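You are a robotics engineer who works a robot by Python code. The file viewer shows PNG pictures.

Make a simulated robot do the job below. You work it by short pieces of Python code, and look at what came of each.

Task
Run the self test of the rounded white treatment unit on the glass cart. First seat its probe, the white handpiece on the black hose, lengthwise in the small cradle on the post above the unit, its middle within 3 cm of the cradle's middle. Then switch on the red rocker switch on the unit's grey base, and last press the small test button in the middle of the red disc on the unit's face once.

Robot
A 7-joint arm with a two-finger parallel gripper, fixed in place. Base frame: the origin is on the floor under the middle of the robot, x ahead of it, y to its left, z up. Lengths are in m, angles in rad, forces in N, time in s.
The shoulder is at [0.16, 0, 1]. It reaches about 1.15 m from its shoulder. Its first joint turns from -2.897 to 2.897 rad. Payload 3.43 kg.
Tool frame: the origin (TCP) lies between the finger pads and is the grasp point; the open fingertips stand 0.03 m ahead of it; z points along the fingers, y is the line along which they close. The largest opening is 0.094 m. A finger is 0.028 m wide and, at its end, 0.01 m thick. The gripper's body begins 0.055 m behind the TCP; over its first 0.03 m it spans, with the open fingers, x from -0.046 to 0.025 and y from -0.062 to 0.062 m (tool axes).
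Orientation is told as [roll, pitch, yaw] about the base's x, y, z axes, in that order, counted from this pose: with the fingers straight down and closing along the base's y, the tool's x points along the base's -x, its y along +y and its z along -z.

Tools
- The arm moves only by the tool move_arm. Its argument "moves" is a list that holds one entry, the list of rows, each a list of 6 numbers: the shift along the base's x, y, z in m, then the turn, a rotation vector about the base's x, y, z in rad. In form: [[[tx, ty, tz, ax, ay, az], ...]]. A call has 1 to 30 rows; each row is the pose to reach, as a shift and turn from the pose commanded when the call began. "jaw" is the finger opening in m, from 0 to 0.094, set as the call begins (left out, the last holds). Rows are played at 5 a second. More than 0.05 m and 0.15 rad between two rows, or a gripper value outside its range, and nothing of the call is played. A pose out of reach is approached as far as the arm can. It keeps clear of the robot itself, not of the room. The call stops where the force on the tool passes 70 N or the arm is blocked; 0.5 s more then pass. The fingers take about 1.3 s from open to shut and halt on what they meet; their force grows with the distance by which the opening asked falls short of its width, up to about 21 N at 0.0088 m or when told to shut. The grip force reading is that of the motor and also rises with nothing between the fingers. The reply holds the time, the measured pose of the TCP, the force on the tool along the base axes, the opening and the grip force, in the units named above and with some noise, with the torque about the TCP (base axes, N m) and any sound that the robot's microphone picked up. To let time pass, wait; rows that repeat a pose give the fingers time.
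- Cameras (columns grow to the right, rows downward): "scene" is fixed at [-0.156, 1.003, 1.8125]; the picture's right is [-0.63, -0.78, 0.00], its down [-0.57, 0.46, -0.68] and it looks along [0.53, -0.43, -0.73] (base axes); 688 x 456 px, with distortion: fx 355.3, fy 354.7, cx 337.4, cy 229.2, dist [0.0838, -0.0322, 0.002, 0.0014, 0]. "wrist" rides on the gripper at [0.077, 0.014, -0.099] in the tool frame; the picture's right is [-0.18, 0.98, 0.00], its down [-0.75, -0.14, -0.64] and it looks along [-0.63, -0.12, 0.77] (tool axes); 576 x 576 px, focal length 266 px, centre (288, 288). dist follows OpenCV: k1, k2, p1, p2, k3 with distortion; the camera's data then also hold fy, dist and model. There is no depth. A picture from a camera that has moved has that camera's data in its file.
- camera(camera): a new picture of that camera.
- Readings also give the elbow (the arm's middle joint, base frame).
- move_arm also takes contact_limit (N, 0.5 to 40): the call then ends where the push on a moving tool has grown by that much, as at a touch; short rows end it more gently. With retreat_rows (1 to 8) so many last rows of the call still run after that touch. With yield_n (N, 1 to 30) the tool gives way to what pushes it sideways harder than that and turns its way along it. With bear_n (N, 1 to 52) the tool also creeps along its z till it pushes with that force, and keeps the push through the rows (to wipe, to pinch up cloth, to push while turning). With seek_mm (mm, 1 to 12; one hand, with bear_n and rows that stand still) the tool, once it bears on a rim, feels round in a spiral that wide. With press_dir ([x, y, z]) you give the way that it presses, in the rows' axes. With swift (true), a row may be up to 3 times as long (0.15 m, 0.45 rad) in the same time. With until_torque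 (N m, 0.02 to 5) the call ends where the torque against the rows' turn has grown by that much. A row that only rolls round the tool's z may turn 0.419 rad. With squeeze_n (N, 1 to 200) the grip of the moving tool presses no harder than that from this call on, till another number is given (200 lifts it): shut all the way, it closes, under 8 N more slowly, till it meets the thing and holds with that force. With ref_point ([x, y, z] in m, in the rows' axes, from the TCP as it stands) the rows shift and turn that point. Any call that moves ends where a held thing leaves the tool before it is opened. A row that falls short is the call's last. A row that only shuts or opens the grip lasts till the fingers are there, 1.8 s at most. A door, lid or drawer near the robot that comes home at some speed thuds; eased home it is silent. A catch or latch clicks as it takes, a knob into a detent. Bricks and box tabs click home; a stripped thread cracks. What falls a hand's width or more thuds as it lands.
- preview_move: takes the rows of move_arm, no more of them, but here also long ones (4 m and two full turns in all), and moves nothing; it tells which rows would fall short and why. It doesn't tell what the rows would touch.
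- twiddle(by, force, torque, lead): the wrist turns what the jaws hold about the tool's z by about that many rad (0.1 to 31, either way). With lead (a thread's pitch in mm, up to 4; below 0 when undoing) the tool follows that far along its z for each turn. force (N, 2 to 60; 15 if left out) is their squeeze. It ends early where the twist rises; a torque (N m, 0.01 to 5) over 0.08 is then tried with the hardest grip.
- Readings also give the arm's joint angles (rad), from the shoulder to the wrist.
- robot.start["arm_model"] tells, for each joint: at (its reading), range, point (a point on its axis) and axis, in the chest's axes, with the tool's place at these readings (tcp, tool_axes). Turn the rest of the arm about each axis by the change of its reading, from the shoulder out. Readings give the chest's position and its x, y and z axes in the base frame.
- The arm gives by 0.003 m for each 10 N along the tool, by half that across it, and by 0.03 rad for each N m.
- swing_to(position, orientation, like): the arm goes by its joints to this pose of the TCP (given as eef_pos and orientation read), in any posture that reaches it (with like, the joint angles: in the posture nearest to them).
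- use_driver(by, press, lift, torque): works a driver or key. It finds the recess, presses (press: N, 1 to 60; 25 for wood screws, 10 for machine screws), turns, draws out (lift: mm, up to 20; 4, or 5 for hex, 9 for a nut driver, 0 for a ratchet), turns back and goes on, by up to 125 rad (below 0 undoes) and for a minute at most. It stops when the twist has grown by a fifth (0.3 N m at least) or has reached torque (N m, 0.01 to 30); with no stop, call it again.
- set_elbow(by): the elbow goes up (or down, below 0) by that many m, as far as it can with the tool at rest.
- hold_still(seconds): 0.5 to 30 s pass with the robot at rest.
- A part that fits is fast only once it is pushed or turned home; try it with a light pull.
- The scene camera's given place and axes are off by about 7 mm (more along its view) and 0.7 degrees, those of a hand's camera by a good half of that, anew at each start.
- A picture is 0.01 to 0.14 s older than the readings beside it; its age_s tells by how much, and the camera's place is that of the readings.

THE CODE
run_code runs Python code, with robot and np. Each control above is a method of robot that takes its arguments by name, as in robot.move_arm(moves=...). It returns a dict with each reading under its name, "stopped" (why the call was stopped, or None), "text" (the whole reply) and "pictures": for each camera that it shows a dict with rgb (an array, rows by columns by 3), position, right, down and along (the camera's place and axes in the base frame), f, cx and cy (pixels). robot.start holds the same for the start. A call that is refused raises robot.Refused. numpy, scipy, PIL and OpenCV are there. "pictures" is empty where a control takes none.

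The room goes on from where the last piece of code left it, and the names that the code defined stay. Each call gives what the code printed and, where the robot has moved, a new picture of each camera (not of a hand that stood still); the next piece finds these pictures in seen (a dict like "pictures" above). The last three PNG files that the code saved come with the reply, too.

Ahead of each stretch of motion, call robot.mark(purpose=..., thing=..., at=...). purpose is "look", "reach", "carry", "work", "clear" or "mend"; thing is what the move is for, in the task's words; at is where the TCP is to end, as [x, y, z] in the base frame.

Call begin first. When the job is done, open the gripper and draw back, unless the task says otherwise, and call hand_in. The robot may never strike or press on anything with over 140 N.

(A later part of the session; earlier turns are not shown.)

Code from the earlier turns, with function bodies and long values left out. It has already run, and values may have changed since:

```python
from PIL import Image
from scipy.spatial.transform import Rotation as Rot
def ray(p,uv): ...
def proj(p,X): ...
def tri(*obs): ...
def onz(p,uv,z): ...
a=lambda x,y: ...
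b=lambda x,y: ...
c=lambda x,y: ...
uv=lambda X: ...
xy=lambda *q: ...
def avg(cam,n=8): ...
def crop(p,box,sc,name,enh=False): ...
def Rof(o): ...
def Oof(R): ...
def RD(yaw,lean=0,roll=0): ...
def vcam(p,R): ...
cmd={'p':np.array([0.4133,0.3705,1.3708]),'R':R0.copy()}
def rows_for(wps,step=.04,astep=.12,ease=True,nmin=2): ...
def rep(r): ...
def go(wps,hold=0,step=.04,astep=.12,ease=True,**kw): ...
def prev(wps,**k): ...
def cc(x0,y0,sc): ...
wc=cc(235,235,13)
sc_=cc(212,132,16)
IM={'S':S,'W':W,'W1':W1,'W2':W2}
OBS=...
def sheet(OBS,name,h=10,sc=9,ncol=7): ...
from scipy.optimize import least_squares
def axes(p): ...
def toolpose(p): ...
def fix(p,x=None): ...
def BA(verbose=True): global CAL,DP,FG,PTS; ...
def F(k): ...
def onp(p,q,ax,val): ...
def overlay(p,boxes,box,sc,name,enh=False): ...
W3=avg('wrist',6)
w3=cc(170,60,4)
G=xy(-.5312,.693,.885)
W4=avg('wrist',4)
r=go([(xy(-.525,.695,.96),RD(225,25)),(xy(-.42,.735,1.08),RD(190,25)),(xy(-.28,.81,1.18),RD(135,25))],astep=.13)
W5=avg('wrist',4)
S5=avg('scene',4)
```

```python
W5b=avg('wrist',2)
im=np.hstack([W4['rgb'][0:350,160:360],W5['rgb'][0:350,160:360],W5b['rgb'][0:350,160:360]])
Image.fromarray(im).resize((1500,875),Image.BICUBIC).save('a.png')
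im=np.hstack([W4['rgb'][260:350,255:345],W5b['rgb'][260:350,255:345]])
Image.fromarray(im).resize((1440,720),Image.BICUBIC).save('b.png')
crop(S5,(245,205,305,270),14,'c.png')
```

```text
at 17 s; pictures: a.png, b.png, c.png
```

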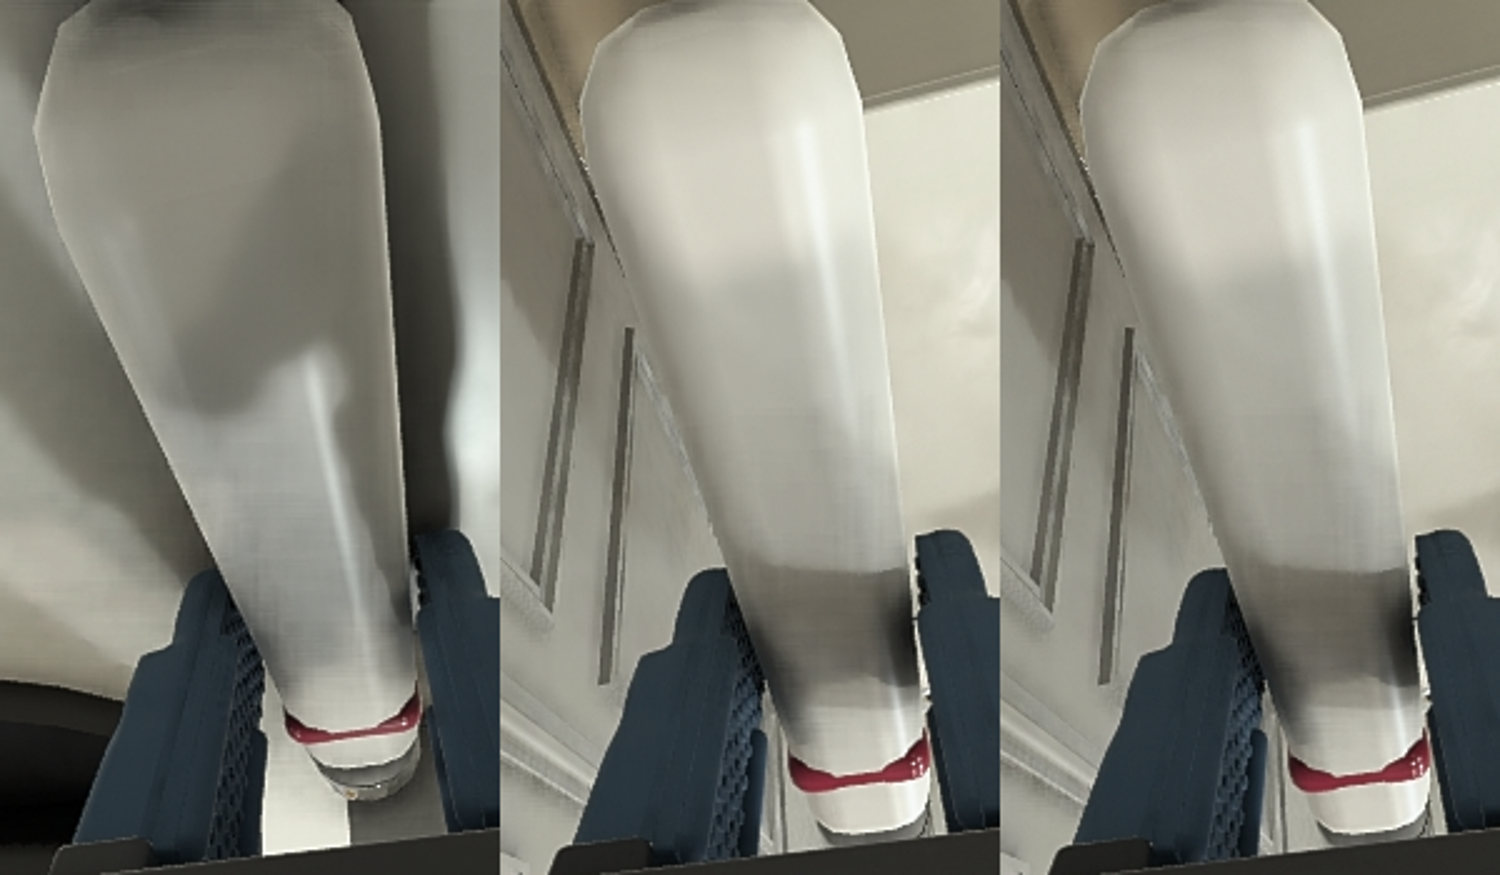

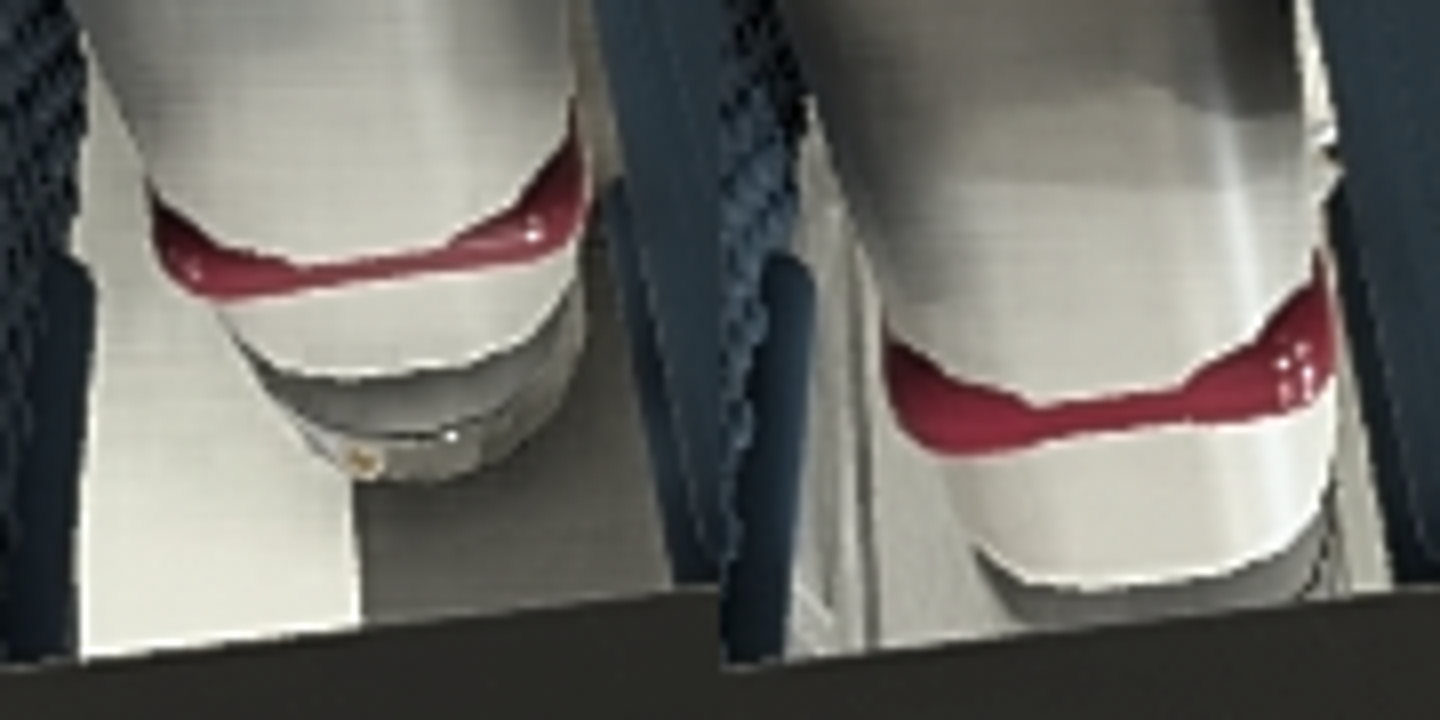

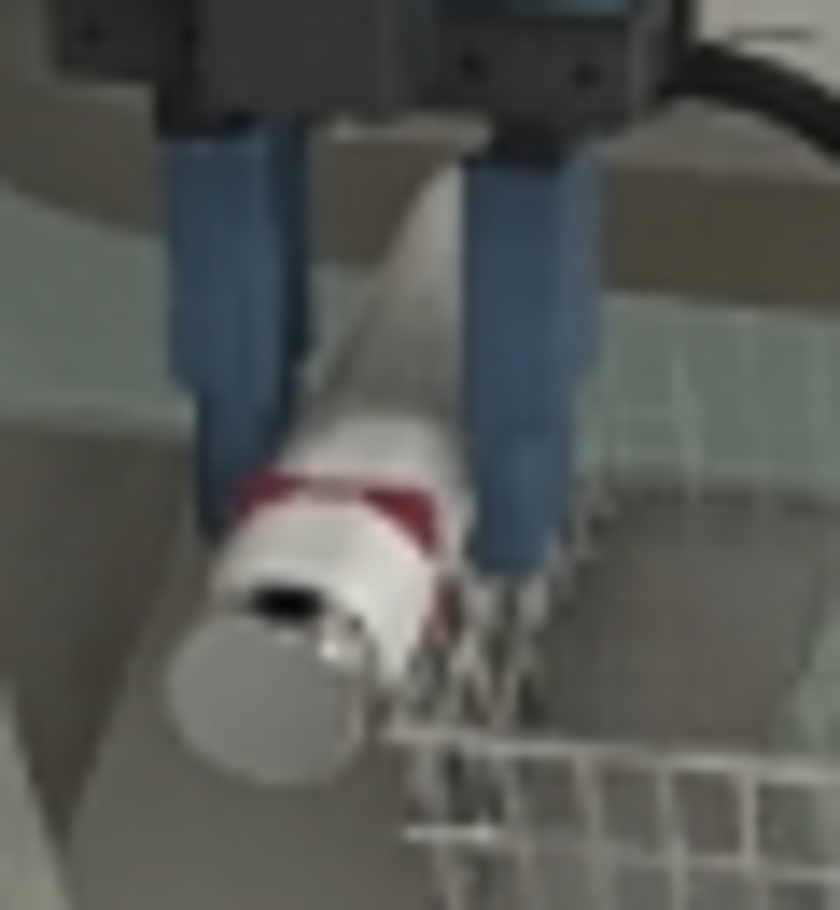

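```python
q25=cc(160,0,2.5);q8=cc(255,260,8)
sil4=[q25(*q) for q in [(57,30),(35,130),(60,235),(150,425),(215,560),(280,700),(350,15),(378,110),(391,290),(403,470),(413,660)]]+[q8(350,380)]
sil5=[q25(x-1000,y) for x,y in [(1140,8),(1096,48),(1081,103),(1088,170),(1165,385),(1228,565),(1285,740),(1308,0),(1340,40),(1360,100),(1385,360),(1405,560),(1420,700)]]+[q8(380,590)]
sil3=[(200,0),w3(400,620),(299,0),w3(583,590),w3(500,741)]
def sdist(cam,pts,c0,Rp,sh):
    hw,hh,rr_,L=sh[:4];t=np.linspace(.03,.3,1400);out=[]
    for q in pts:
        o,d=ray(cam,q);X=(o+t[:,None]*d-c0)@Rp-[L/2,0,0]
        e=np.abs(X)-(np.array([L/2,hw,hh])-rr_);out.append((np.linalg.norm(np.maximum(e,0),axis=1)+np.minimum(e.max(1),0)-rr_).min())
    return np.array(out)
Rlev=RD(0,25).T   # level frame (fwd,left,up) in tool axes
def ppose(p,x):
    tp,tR=toolpose(p);A=tR@Rlev
    return tp+A@x[:3],A@Rot.from_euler('yz',[-x[3],x[4]]).as_matrix()
def pres(p,sil,band,c0,Rp,sh):
    cam=fix(p);return np.r_[sdist(cam,sil,c0,Rp,sh)/.0004,(proj(cam,c0+Rp@[sh[4],0,sh[1]+.0005])[0]-band)/[3,.6]]
def res(x):
    sh=x[:5];x4=x[5:10];x5=x[10:15];c4,R4=ppose(W4,x4);c5,R5=ppose(W5b,x5)
    return np.r_[pres(W4,sil4,q8(380,266),c4,R4,sh),pres(W3,sil3,w3(508,661),c4,R4,sh)*.6,pres(W5b,sil5,q8(390,413),c5,R5,sh),
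      (proj(fix(S5),c5+R5@[.165,0,0])[0]-(245+268/14,205+700/14))/.7,(sh[0]-sh[1])/.001,x4[3]/.01,(uv(c4)[2]-sh[1]-.849)/.001,(uv(c4)[1]-.784)/.002]
o=least_squares(res,np.r_[.016,.016,.011,.15,.123,-.09,0,-.02,0,0,-.09,0,-.045,.3,0],x_scale=.001,loss='soft_l1',diff_step=None)
SH,X4,X5=o.x[:5],o.x[5:10],o.x[10:];print(o.cost,SH,X4,X5,np.degrees(X5[3:]));print(o.fun.round(1))
# pivot
d=X5[3]-X4[3];M=np.array([[np.cos(d),-np.sin(d)],[np.sin(d),np.cos(d)]]);print('pivot',np.linalg.solve(np.eye(2)-M,X5[[0,2]]-M@X4[[0,2]]))
```

```text
9.862440104284605 [0.0158 0.0145 0.0114 0.1518 0.1201] [-0.0857  0.0006 -0.0217 -0.0009 -0.0126] [-0.0779 -0.0002 -0.0452  0.3005  0.    ] [17.219  0.001]
[-0.1 -0.  -0.  -0.  -0.4  0.1 -0.1 -0.   0.3  0.8  0.5  0.2 -0.6  1.4
  1.4  1.5 -1.  -1.8  0.5 -0.2 -0.5 -0.3  0.1  0.1  0.5 -0.4 -1.1  0.3
 -0.2 -0.   0.5 -0.1 -0.4 -0.2 -0.5 -0.1 -0.3 -1.   3.   1.3 -0.1 -0.1
 -1.4]
pivot [-0.0046 -0.0077]
at 17 s; pictures: none, as the robot has not moved
```

```python
wps=[(xy(-.13,.90,1.245),RD(80,25)),(xy(.015,.985,1.26),RD(45,25))]
prev(wps)
r=go(wps,astep=.13)
W6=avg('wrist',6);S6=avg('scene',6)
crop(S6,(170,60,400,320),4,'a.png')
crop(W6,(20,0,280,300),4,'b.png')
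```

```text
every row is in reach
stop None | t 20.9 uvz [0.0152 0.985  1.2598] ori [ -0.1 -25.1  45.3] F [-0.3, -0.6, -2.0] T [0.04, -0.1, 0.02] open 0.0357 20.9 q [-0.85, 0.707, 0.127, 0.745, -0.15, 1.258, 0.154] elb [0.0803 0.4703 1.3514]
at 21 s; pictures: scene, wrist, a.png, b.png
```

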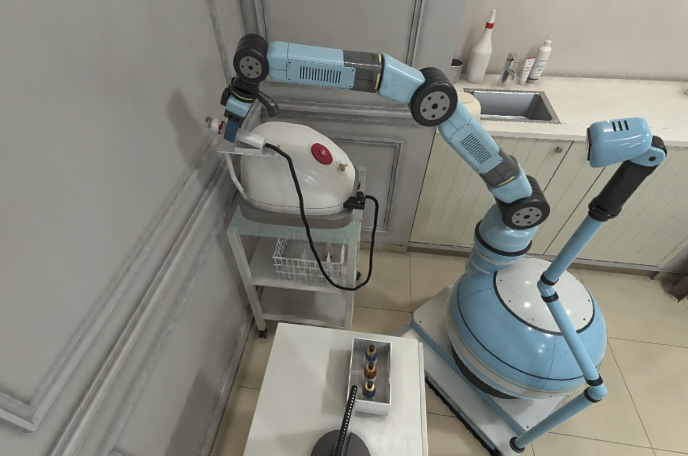

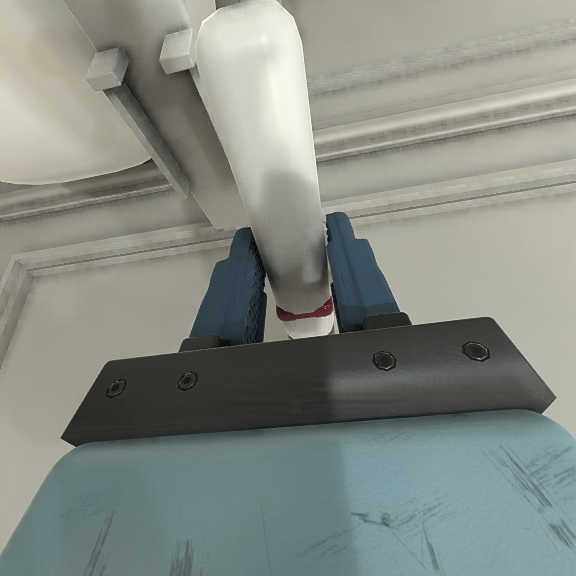

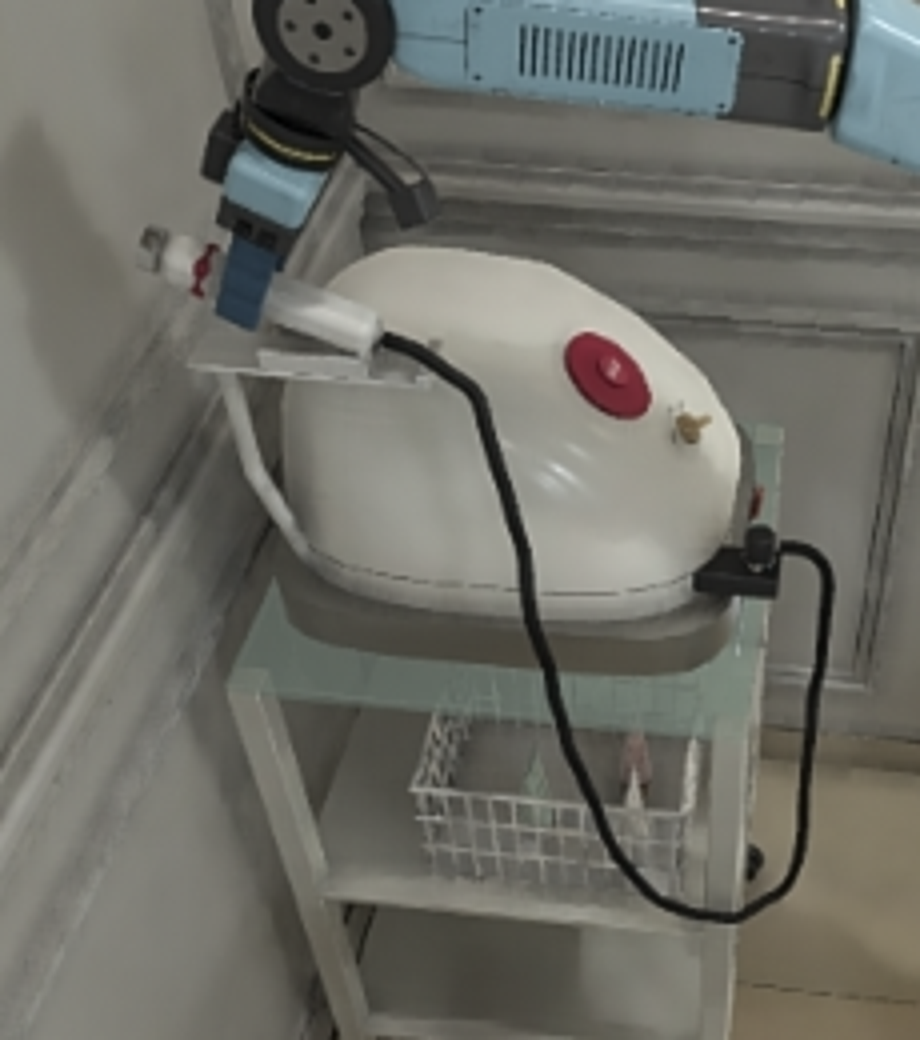

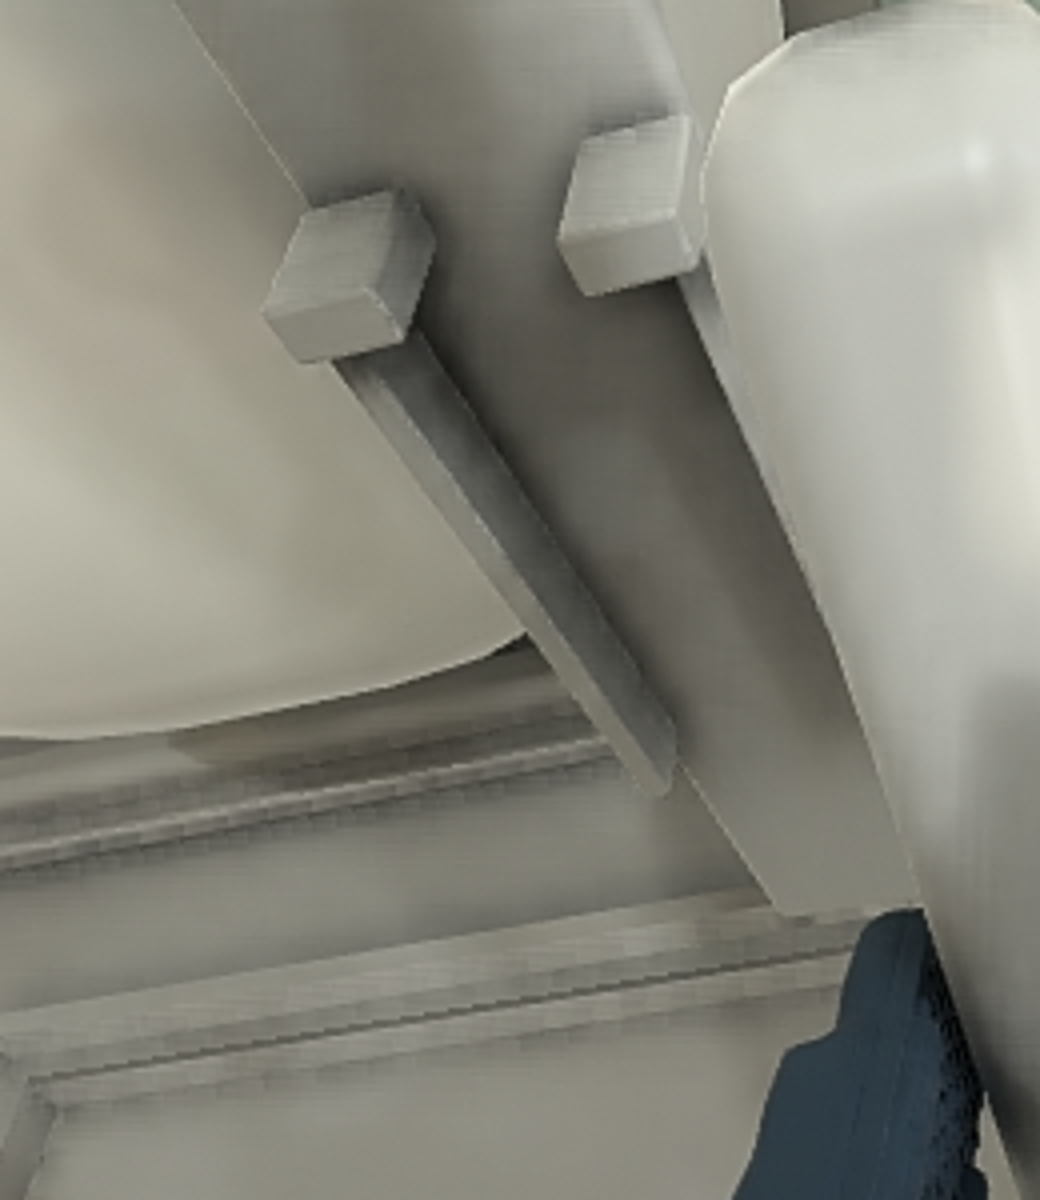

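```python
w6=cc(20,0,4);IM['W6']=W6
OBS['crf']['W6']=w6(778,914)
OBS['wfr']['W6']=w6(660,796)
OBS['tabn']={'W1':wc(533,484),'W6':w6(572,268),'S':sc_(792,230)}
OBS['tabnb']={'W1':wc(520,348),'W6':w6(580,138)}
OBS['tabfb']={'W1':wc(388,405),'W6':w6(398,190)}
OBS['tabft']={'W1':wc(350,556),'W6':w6(336,326)}
OBS['tabnt']={'W1':wc(580,468),'W6':w6(630,255)}
BA()
W6f=F('W6')
zt=uv(PTS['tabft'])[2];zp=uv(PTS['tabfb'])[2];zw=uv(PTS['wfr'])[2]
for n,q,z in [('ft',(263,314),zt),('ft',(370,288),zt),('ft',(406,340),zt),('ft',(301,364),zt),('nt',(557,241),zt),('nt',(676,214),zt),('nt',(697,269),zt),('nt',(586,297),zt),('wall in top',(362,358),zw),('wall in top',(672,790),zw),('wall out',(331,361),zw),('wall out',(650,798),zw),('wall foot',(418,328),zp),('wall foot',(677,728),zp),('edge',(175,0),zp),('edge',(310,207),zp),('edge',(778,914),zp),('edge n',(655,0),zp),('edge n',(690,112),zp)]:
    print(n,onp(W6f,w6(*q),2,z))
```

```text
btn [0.2027 0.7715 1.0675] [[-0.2, 0.2], [0.2, 0.2], [-0.2, -0.1]]
knob [0.2143 0.6882 1.0154] [[0.5, -0.2], [-0.1, 0.2], [0.2, -0.1]]
sock [0.123  0.63   0.9667] [[0.0, -0.0], [-0.1, -0.9], [-0.0, 0.3]]
glfar [0.461  0.6286 0.8255] [[-0.2, -0.2], [-0.1, -0.1], [0.0, -0.0]]
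glleft [0.0043 1.1017 0.8309] [[-0.3, -0.4], [-0.0, -0.3]]
crn [0.047  1.075  1.1479] [[0.0, 0.2], [-0.0, 0.1]]
crf [0.0961 1.0747 1.1485] [[0.2, 0.2], [-0.6, -0.2], [0.1, 0.2]]
wfr [0.0935 1.0156 1.1664] [[-0.2, 0.2], [0.1, 0.3], [-0.1, -0.1]]
tabn [0.0606 0.9349 1.172 ] [[0.3, 0.0], [-0.1, -0.0], [-0.1, 0.1]]
box1 [-0.3912  0.6006  0.9232] [[-0.1, -0.4], [-0.0, -0.0], [-0.1, 0.0]]
box2 [-0.3904  0.5026  0.9223] [[-0.3, 0.2], [0.1, -0.0]]
bot1 [-0.4218  0.5515  0.9502] [[0.1, -0.0], [-0.0, 0.0]]
bot2 [-0.4654  0.5515  0.9507] [[-0.0, 0.0], [0.0, -0.0]]
bot3 [-0.5078  0.551   0.9509] [[0.1, -0.0], [-0.0, 0.0]]
hose [-0.5309  0.7838  0.8649] [[0.0, 0.0], [-0.0, 0.0]]
red [-0.5191  0.6608  0.8748] [[0.1, 0.1], [0.2, 0.5], [0.1, -0.2]]
box3 [-0.5409  0.6016  0.9246] [[0.0, -0.1], [-0.0, -0.0]]
boxfoot [-0.3913  0.6013  0.8489] [[-0.2, -0.1], [-0.1, 0.2]]
tabnb [0.06   0.9313 1.1523] [[0.0, -0.0], [-0.0, 0.0]]
tabfb [0.0835 0.9319 1.1522] [[-0.8, 0.2], [0.1, -0.0]]
tabft [0.0896 0.9352 1.1719] [[0.5, -0.2], [-0.1, 0.0]]
tabnt [0.0537 0.9349 1.172 ] [[0.1, -0.0], [-0.0, 0.0]]
fw [0.1 0.2]
fw [-0.2 -0.9]
fw [-0.3 -0.1]
fw [0.8 0.6]
fs [ 0.6 -0.1]
fs [ 1.1 -0.2]
fs [-0.1  0.1]
fs [-0.3 -0.1]
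fs [ 0.1 -0. ]
fs [-0.  -0.1]
cost 15.708726471011392 cal [ 0.0016  0.0031  0.0164 -0.0045 -0.0056 -0.0153 -0.0028  0.0008  0.0048
 -0.0024 -0.0008 -0.0032] fg [-0.0004  0.0007  0.0001]
[[-0.0001 -0.0001 -0.0002  0.0007 -0.0004 -0.    ]
 [ 0.0001  0.0001  0.0002 -0.0004  0.0004  0.    ]
 [-0.0001  0.0002 -0.0001 -0.0004  0.0002 -0.0002]
 [-0.     -0.0001  0.0002 -0.     -0.0005  0.0003]
 [-0.0002  0.0001 -0.0001 -0.0001 -0.     -0.0001]]
ft [0.0965 0.9326 1.1719]
ft [0.0832 0.9325 1.1719]
ft [0.083  0.9379 1.1719]
ft [0.0964 0.9379 1.1719]
nt [0.0608 0.9323 1.1719]
nt [0.0471 0.9324 1.1719]
nt [0.0472 0.9375 1.1719]
nt [0.0606 0.9378 1.1719]
wall in top [0.0924 0.941  1.1664]
wall in top [0.0907 1.0148 1.1664]
wall out [0.0962 0.9406 1.1664]
wall out [0.0955 1.0157 1.1664]
wall foot [0.0912 0.9453 1.1522]
wall foot [0.0904 1.0136 1.1522]
edge [0.0946 0.9136 1.1522]
edge [0.0947 0.9315 1.1522]
edge [0.0941 1.07   1.1522]
edge n [0.046  0.9223 1.1522]
edge n [0.0466 0.9314 1.1522]
at 21 s; pictures: none, as the robot has not moved
```

```python
RP=RD(44.9,25)
wps=[(xy(.06,1.012,1.252),RP),(xy(.0715,1.03,1.23),RP)]
prev(wps)
r=go(wps,step=.025)
W7=avg('wrist',3);S7=avg('scene',4)
cb=[((.047,.096),(.889,1.075),(1.147,1.151)),((.047,.0515),(.938,1.015),(1.151,1.1665)),((.0912,.096),(.938,1.015),(1.151,1.1665)),((.047,.0607),(.9324,.9378),(1.151,1.172)),((.083,.0965),(.9324,.9378),(1.151,1.172))]
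overlay(fix(W7),cb,(130,0,400,340),3,'a.png')
crop(S7,(195,95,325,195),8,'b.png')
```

```text
every row is in reach
stop None | t 22.9 uvz [0.0719 1.0299 1.2309] ori [ -0.1 -24.9  44.8] F [-0.7, -0.2, -1.0] T [-0.05, -0.01, 0.0] open 0.0357 21.3 q [-0.789, 0.853, 0.131, 0.538, -0.136, 1.318, 0.077] elb [0.1019 0.5189 1.2972]
at 23 s; pictures: scene, wrist, a.png, b.png
```

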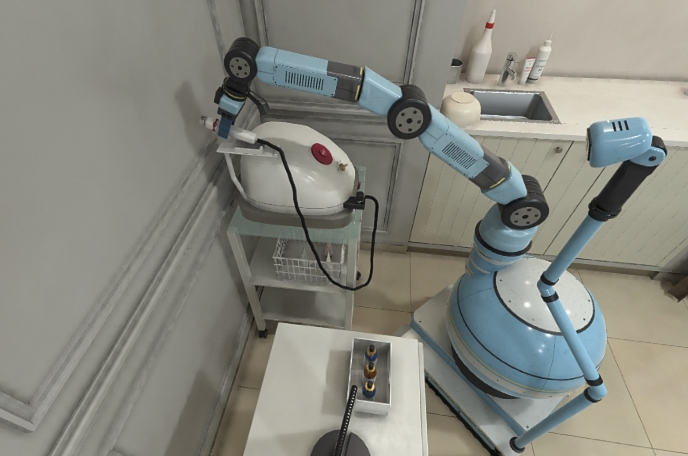

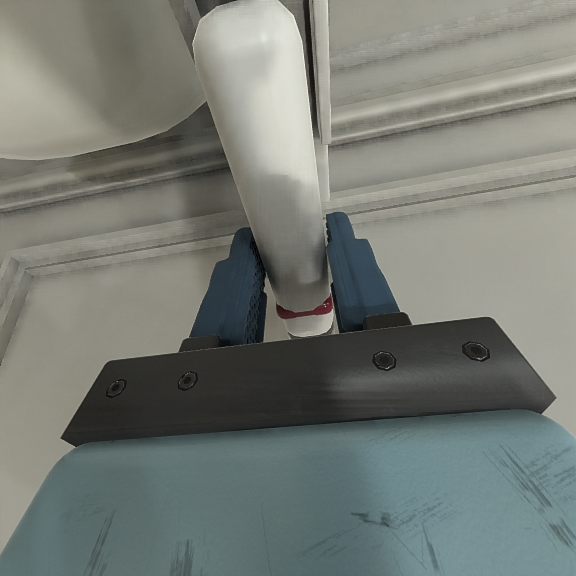

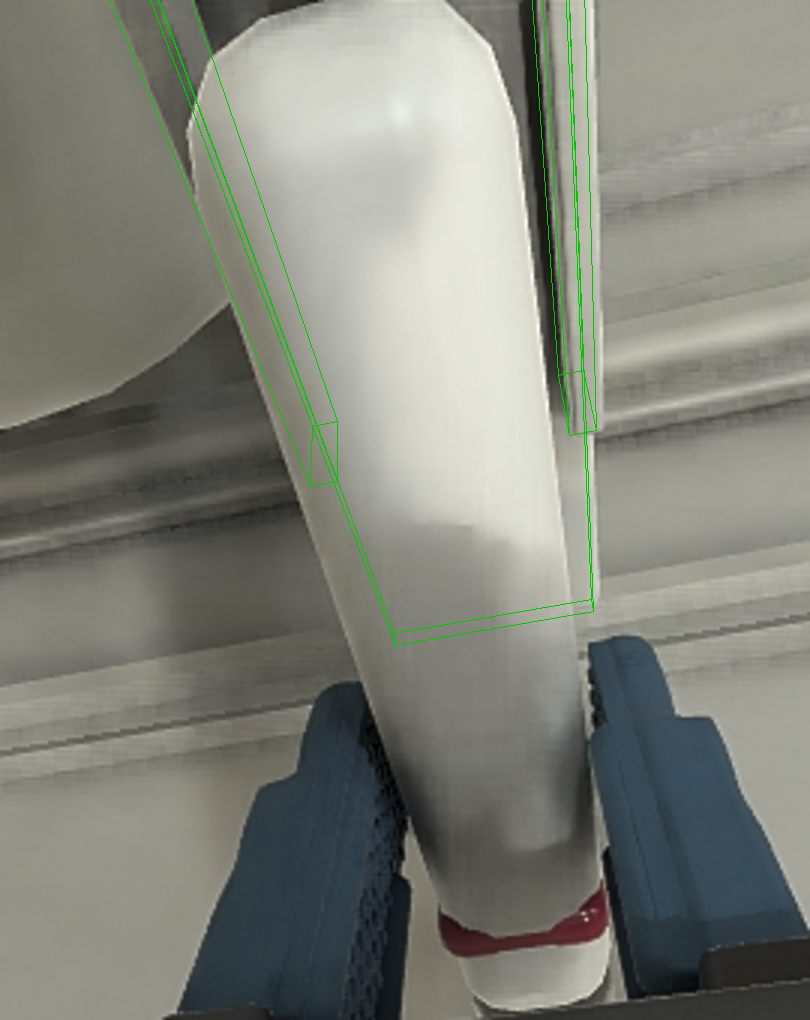

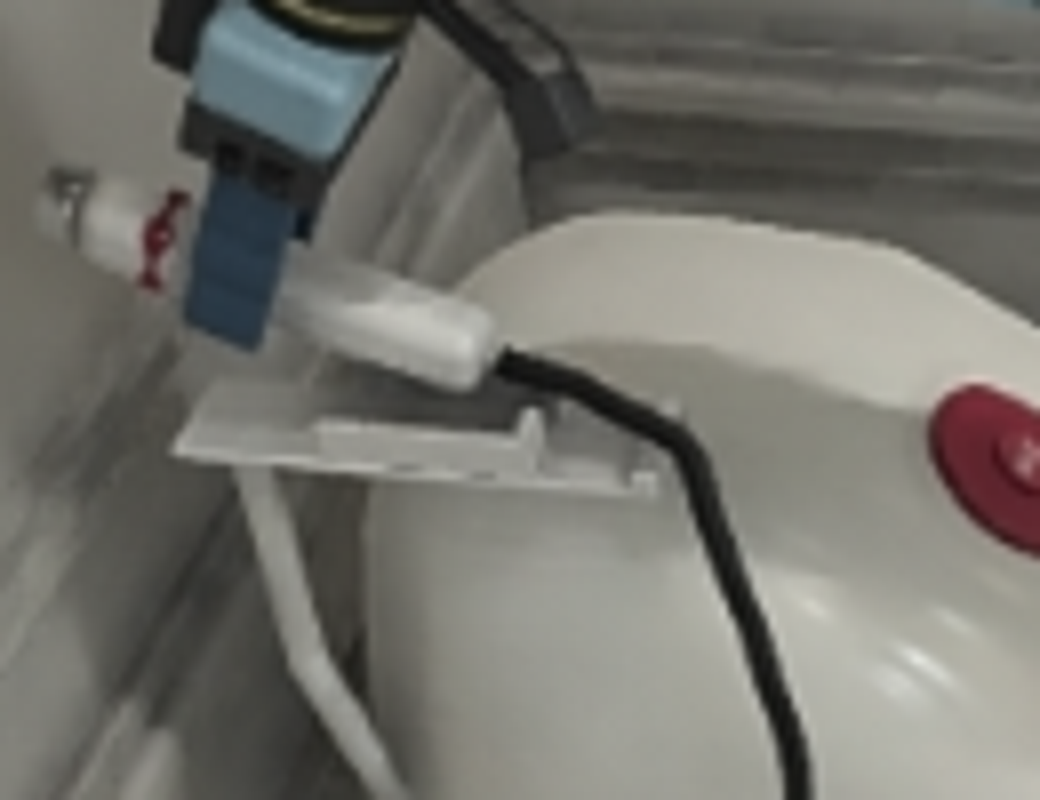

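```python
r=go([(xy(.071,1.031,1.186),RP)],step=.005,contact_limit=8)
W8=avg('wrist',3);S8=avg('scene',6)
crop(S8,(195,95,325,195),8,'b.png')
im=np.hstack([W4['rgb'][0:350,130:360],W8['rgb'][0:350,130:360]])
Image.fromarray(im).resize((1150,875),Image.BICUBIC).save('a.png')
```

```text
stop None | t 25.5 uvz [0.0711 1.0306 1.1866] ori [ -0.1 -25.   44.9] F [1.5, -0.5, 0.0] T [-0.1, -0.01, 0.05] open 0.0356 20.4 q [-0.78, 0.815, 0.131, 0.712, -0.134, 1.183, 0.089] elb [0.1038 0.5063 1.3107]
at 26 s; pictures: scene, wrist, b.png, a.png
```

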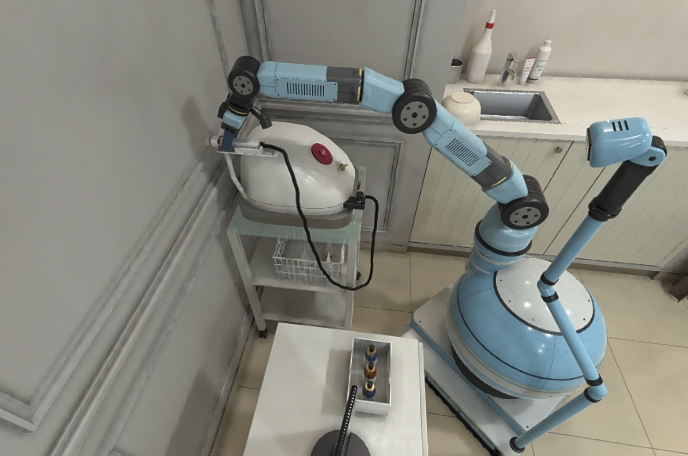

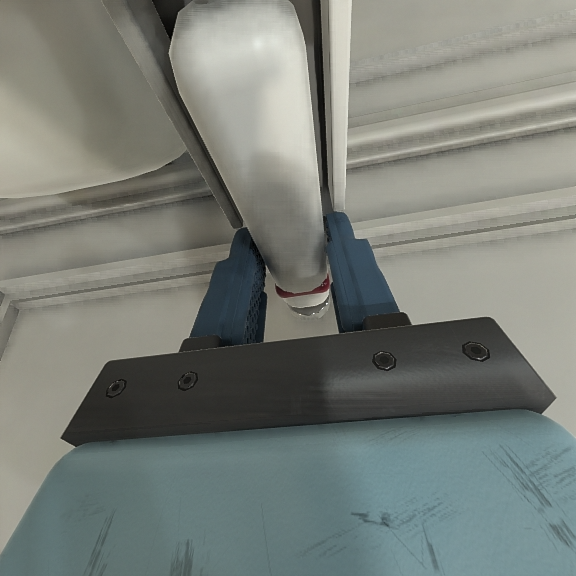

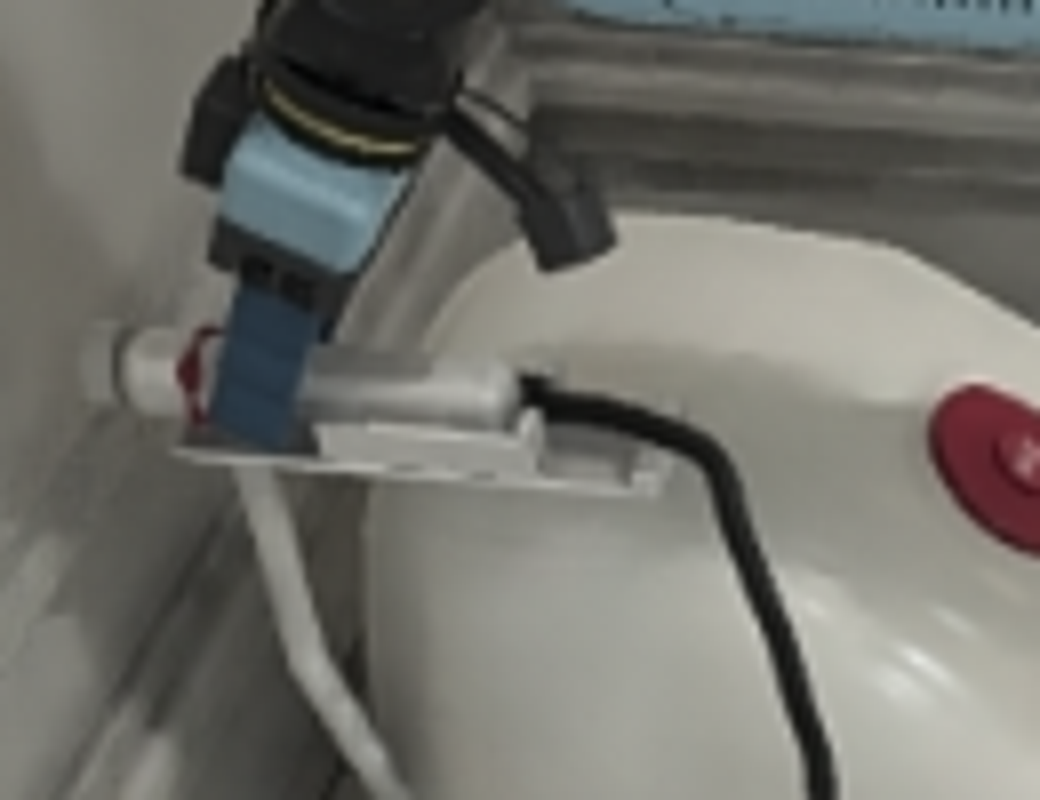

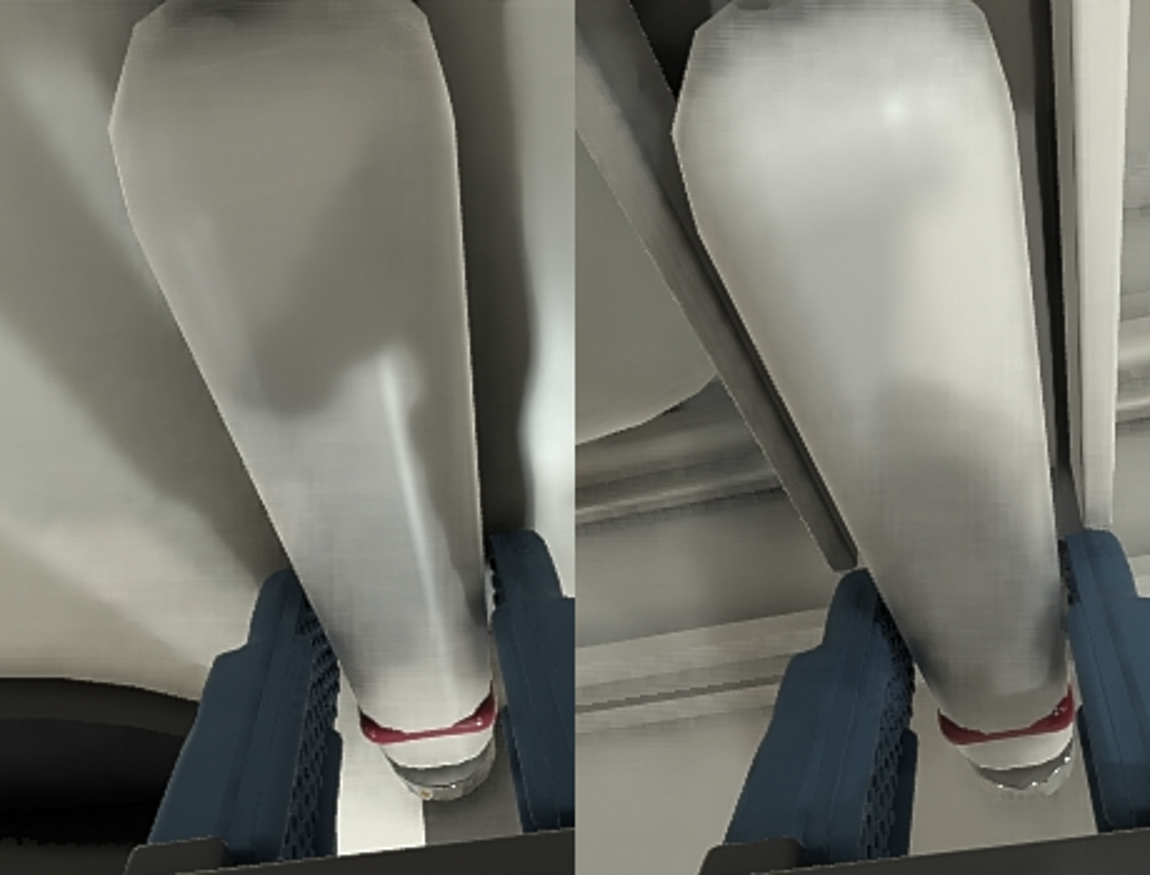

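```python
r=go([(xy(.071,1.0235,1.1855),RP)],step=.002,contact_limit=4,ease=False)
S8=avg('scene',6)
crop(S8,(195,115,305,175),10,'b.png')
```

```text
stop stopped in row 4: the force on the tool changed by as much as was asked; the commanded pose now lies on the row's line, as far along as the tool got | t 26.9 uvz [0.0702 1.0273 1.1858] ori [ -0.1 -25.   44.9] F [-0.6, -0.4, 0.5] T [-0.03, 0.02, 0.03] open 0.0356 20.3 q [-0.778, 0.799, 0.131, 0.742, -0.134, 1.169, 0.091] elb [0.106  0.4995 1.3211]
  > stopped in row 4: the force on the tool changed by as much as was asked; the commanded pose now lies on the row's line, as far along as the tool got
at 27 s; pictures: scene, wrist, b.png
```

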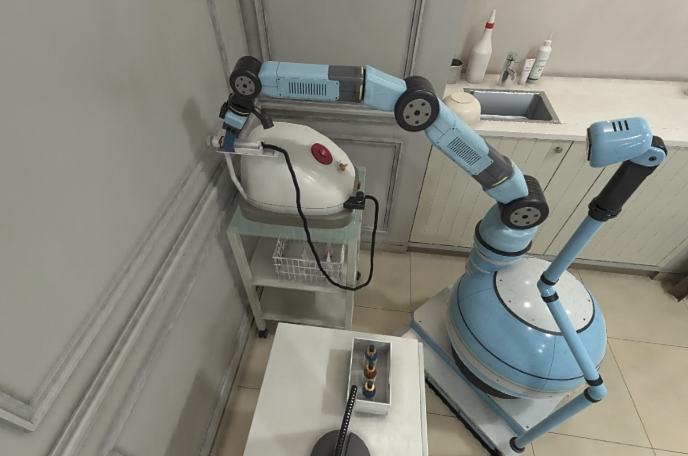

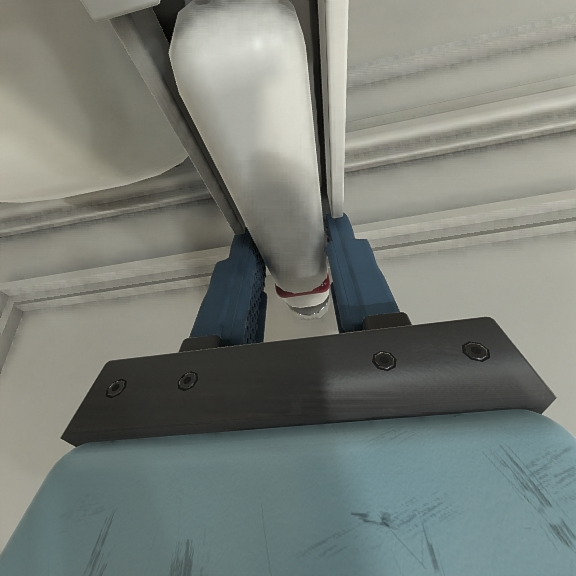

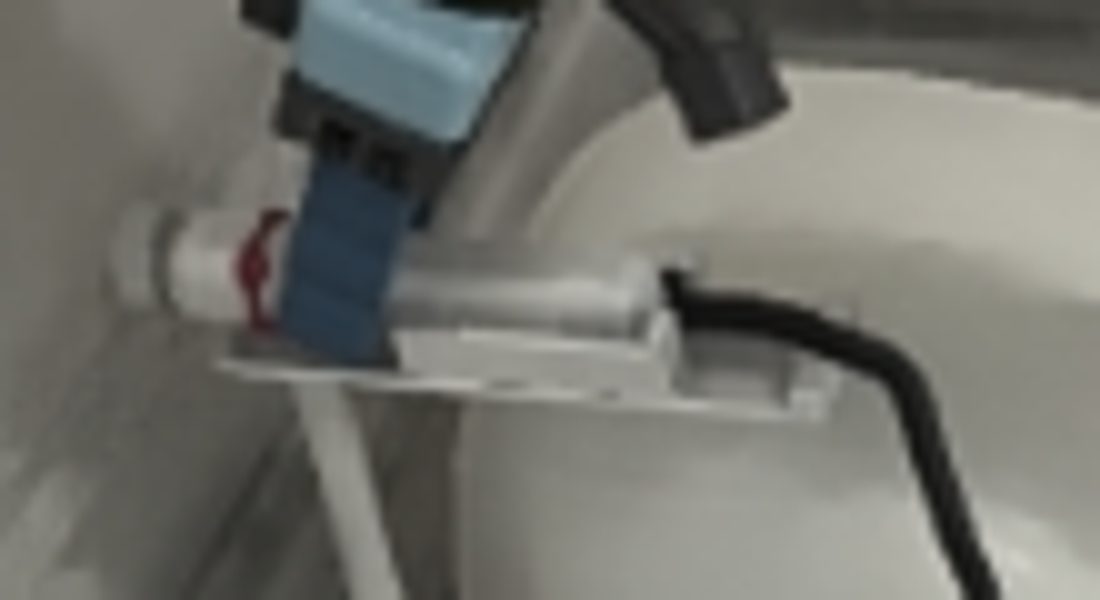

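```python
robot.mark(purpose='clear',thing='probe in the cradle',at=xy(.10,.90,1.275).tolist())
r=robot.move_arm(moves=[[[0]*6]],jaw=.06);rep(r)
r=go([(xy(.071,1.015,1.235),RP),(xy(.10,.90,1.275),RD(45,27))],step=.035)
W9=avg('wrist',6);S9=avg('scene',8)
crop(S9,(195,115,305,175),10,'b.png')
crop(W9,(180,40,420,300),4,'a.png')
```

```text
stop None | t 27.7 uvz [0.0709 1.0289 1.184 ] ori [ -0.2 -25.   44.8] F [-0.8, 0.4, -0.5] T [-0.04, 0.03, -0.04] open 0.0598 0.0 q [-0.777, 0.801, 0.131, 0.744, -0.134, 1.168, 0.091] elb [0.1055 0.5011 1.3152]
  > mean force: [-0.04, -0.32, -0.07]
stop None | t 30.0 uvz [0.1003 0.8994 1.2733] ori [  0.2 -26.9  44.9] F [0.1, -0.2, 0.1] T [-0.04, 0.03, -0.02] open 0.0598 0.1 q [-0.698, 0.438, 0.152, 1.176, -0.091, 1.063, 0.063] elb [0.1242 0.3648 1.4332]
at 30 s; pictures: scene, wrist, b.png, a.png
```

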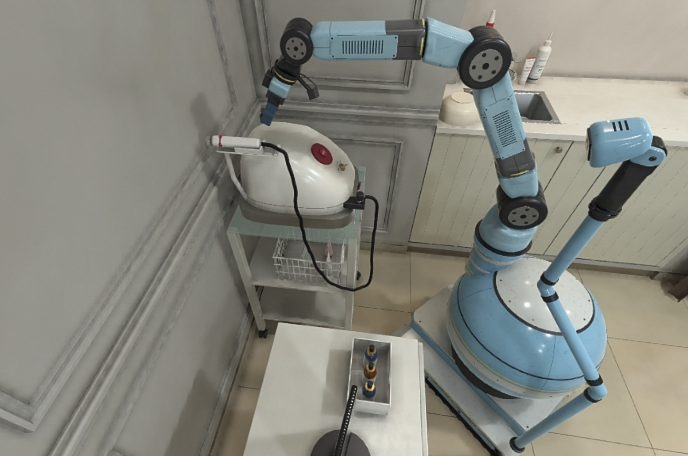

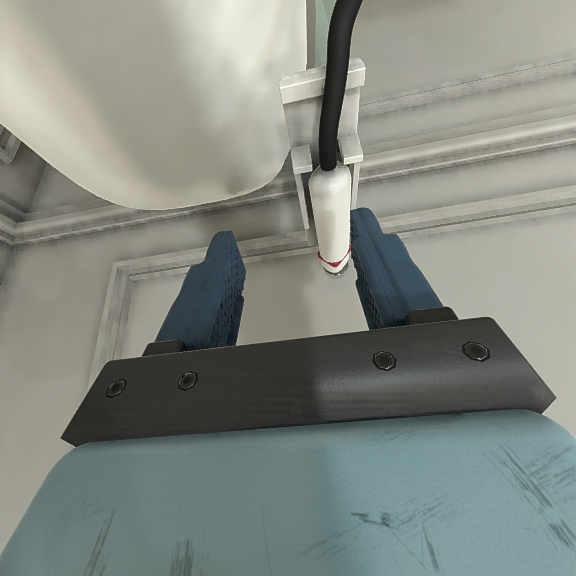

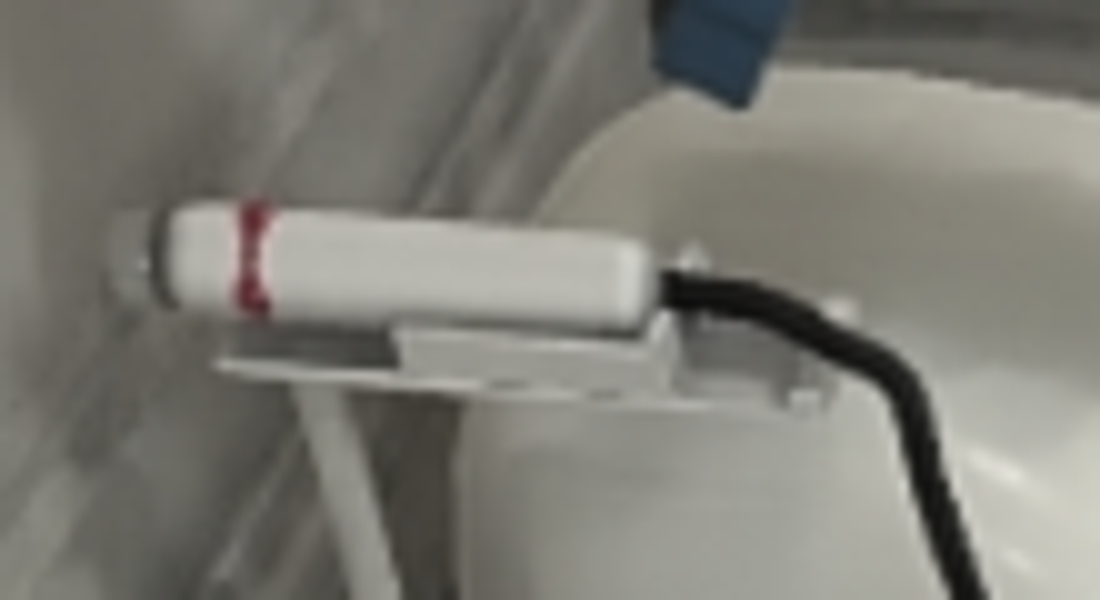

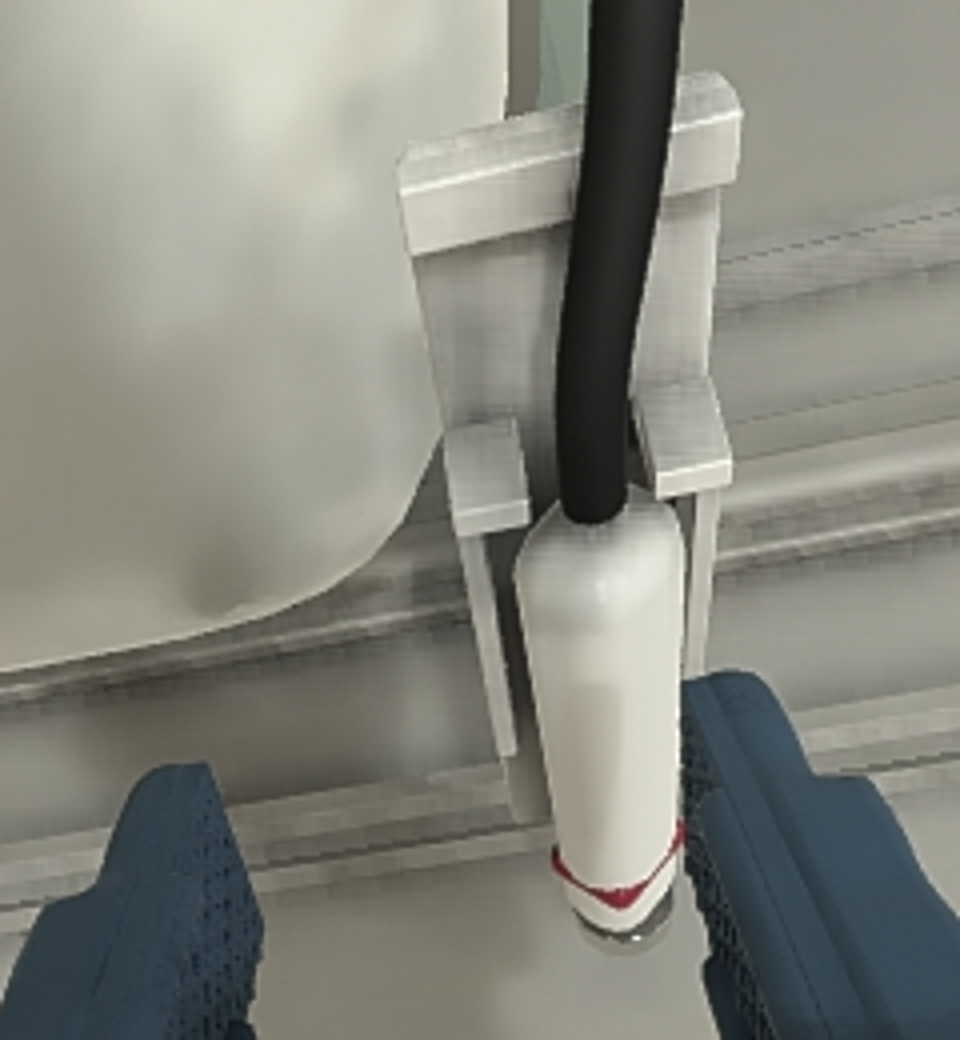

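```python
w9=cc(180,40,4);s9=cc(195,115,10);W9f=fix(W9);Sf=F('S')
for n,u,v in [('hose junction',s9(658,287),w9(594,505)),('band top corner',s9(255,213),w9(619,899)),('head top',s9(135,208),w9(627,945))]:
    X,e=tri((Sf,u),(W9f,v));print(n,uv(X),e)
print('band sides',onp(W9f,w9(553,855),1,1.064),onp(W9f,w9(685,830),1,1.064))
r0=cc(240,215,16);r1=cc(55,75,16)
Wf,W1f=F('W'),F('W1')
for n,u,v in [('top far front',r0(247,418),r1(242,408)),('top near front',r0(305,322),r1(328,312)),('bottom near front',r0(335,270),r1(443,218))]:
    X,e=tri((Wf,u),(W1f,v));print(n,uv(X),e)
print('rocker centre',uv(tri((Sf,a(797,428)),(Wf,r0(310,350)),(W1f,r1(362,332)))[0]))
```

```text
hose junction [0.0713 0.9381 1.1728] [0.0021 0.0021]
band top corner [0.0688 1.0599 1.1891] [0.0003 0.0003]
head top [0.0662 1.0959 1.1879] [0.0011 0.0011]
band sides [0.085  1.064  1.1693] [0.0465 1.064  1.1676]
top far front [0.2918 0.6378 0.8801] [0.0004 0.0004]
top near front [0.272  0.637  0.8816] [0.0013 0.0013]
bottom near front [0.2768 0.6416 0.8495] [0.0003 0.0003]
rocker centre [0.283  0.6421 0.8664]
at 30 s; pictures: none, as the robot has not moved
```

```python
RK=RD(45,50)
wps=[(xy(.21,.67,1.18),RD(45,36)),(xy(.282,.565,.94),RK)]
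Y=rows_for(wps);t=robot.preview_move(moves=[Y.tolist()])['text'];print(len(Y),t)
if 'every row' in t:
    robot.mark(purpose='reach',thing='red rocker switch',at=xy(.282,.60,.883).tolist())
    r=go(wps,jaw=0)
    W10=avg('wrist',6);S10=avg('scene',6)
    crop(W10,(200,100,380,260),6,'a.png')
```

```text
16 would fall short: row 16 (row 16: joint 4 at its end (1 is at the shoulder); short by 0.014 m and 0.017 rad; no clear posture reaches the last pose from here; it does with the tool turned by [-0.209, 0.052, -0.14] rad about the base axes)
at 30 s; pictures: scene, wrist
```

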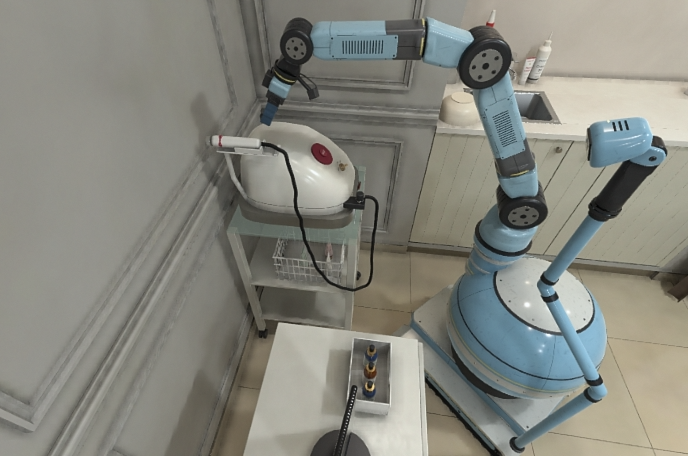

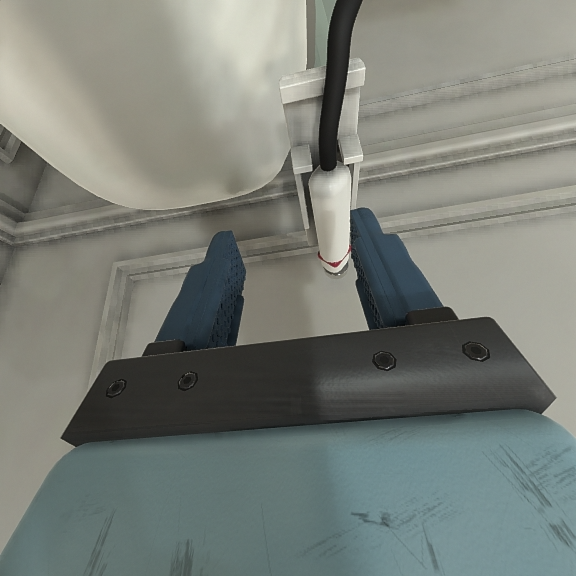

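```python
RK=RD(45,32)
wps=[(xy(.21,.67,1.18),RD(45,30)),(xy(.282,.585,.96),RK)]
Y=rows_for(wps);t=robot.preview_move(moves=[Y.tolist()+[np.r_[xy(.282,.595,.892)-cmd['p'],Y[-1,3:]].tolist()]])['text'];print(len(Y),t)
if 'every row' in t:
    robot.mark(purpose='reach',thing='red rocker switch',at=xy(.282,.60,.892).tolist())
    r=go(wps,jaw=0)
    W10=avg('wrist',6);S10=avg('scene',6)
    crop(W10,(200,100,380,260),6,'a.png')
```

```text
16 every row is in reach
stop None | t 34.3 uvz [0.282  0.585  0.9602] ori [  0.1 -32.   45.1] F [0.0, -0.9, 0.3] T [0.01, 0.0, -0.01] open 0.0 15.8 q [-0.166, 0.169, 0.182, 2.405, 1.292, 0.211, -1.682] elb [0.1778 0.2188 1.4838]
at 34 s; pictures: scene, wrist, a.png
```

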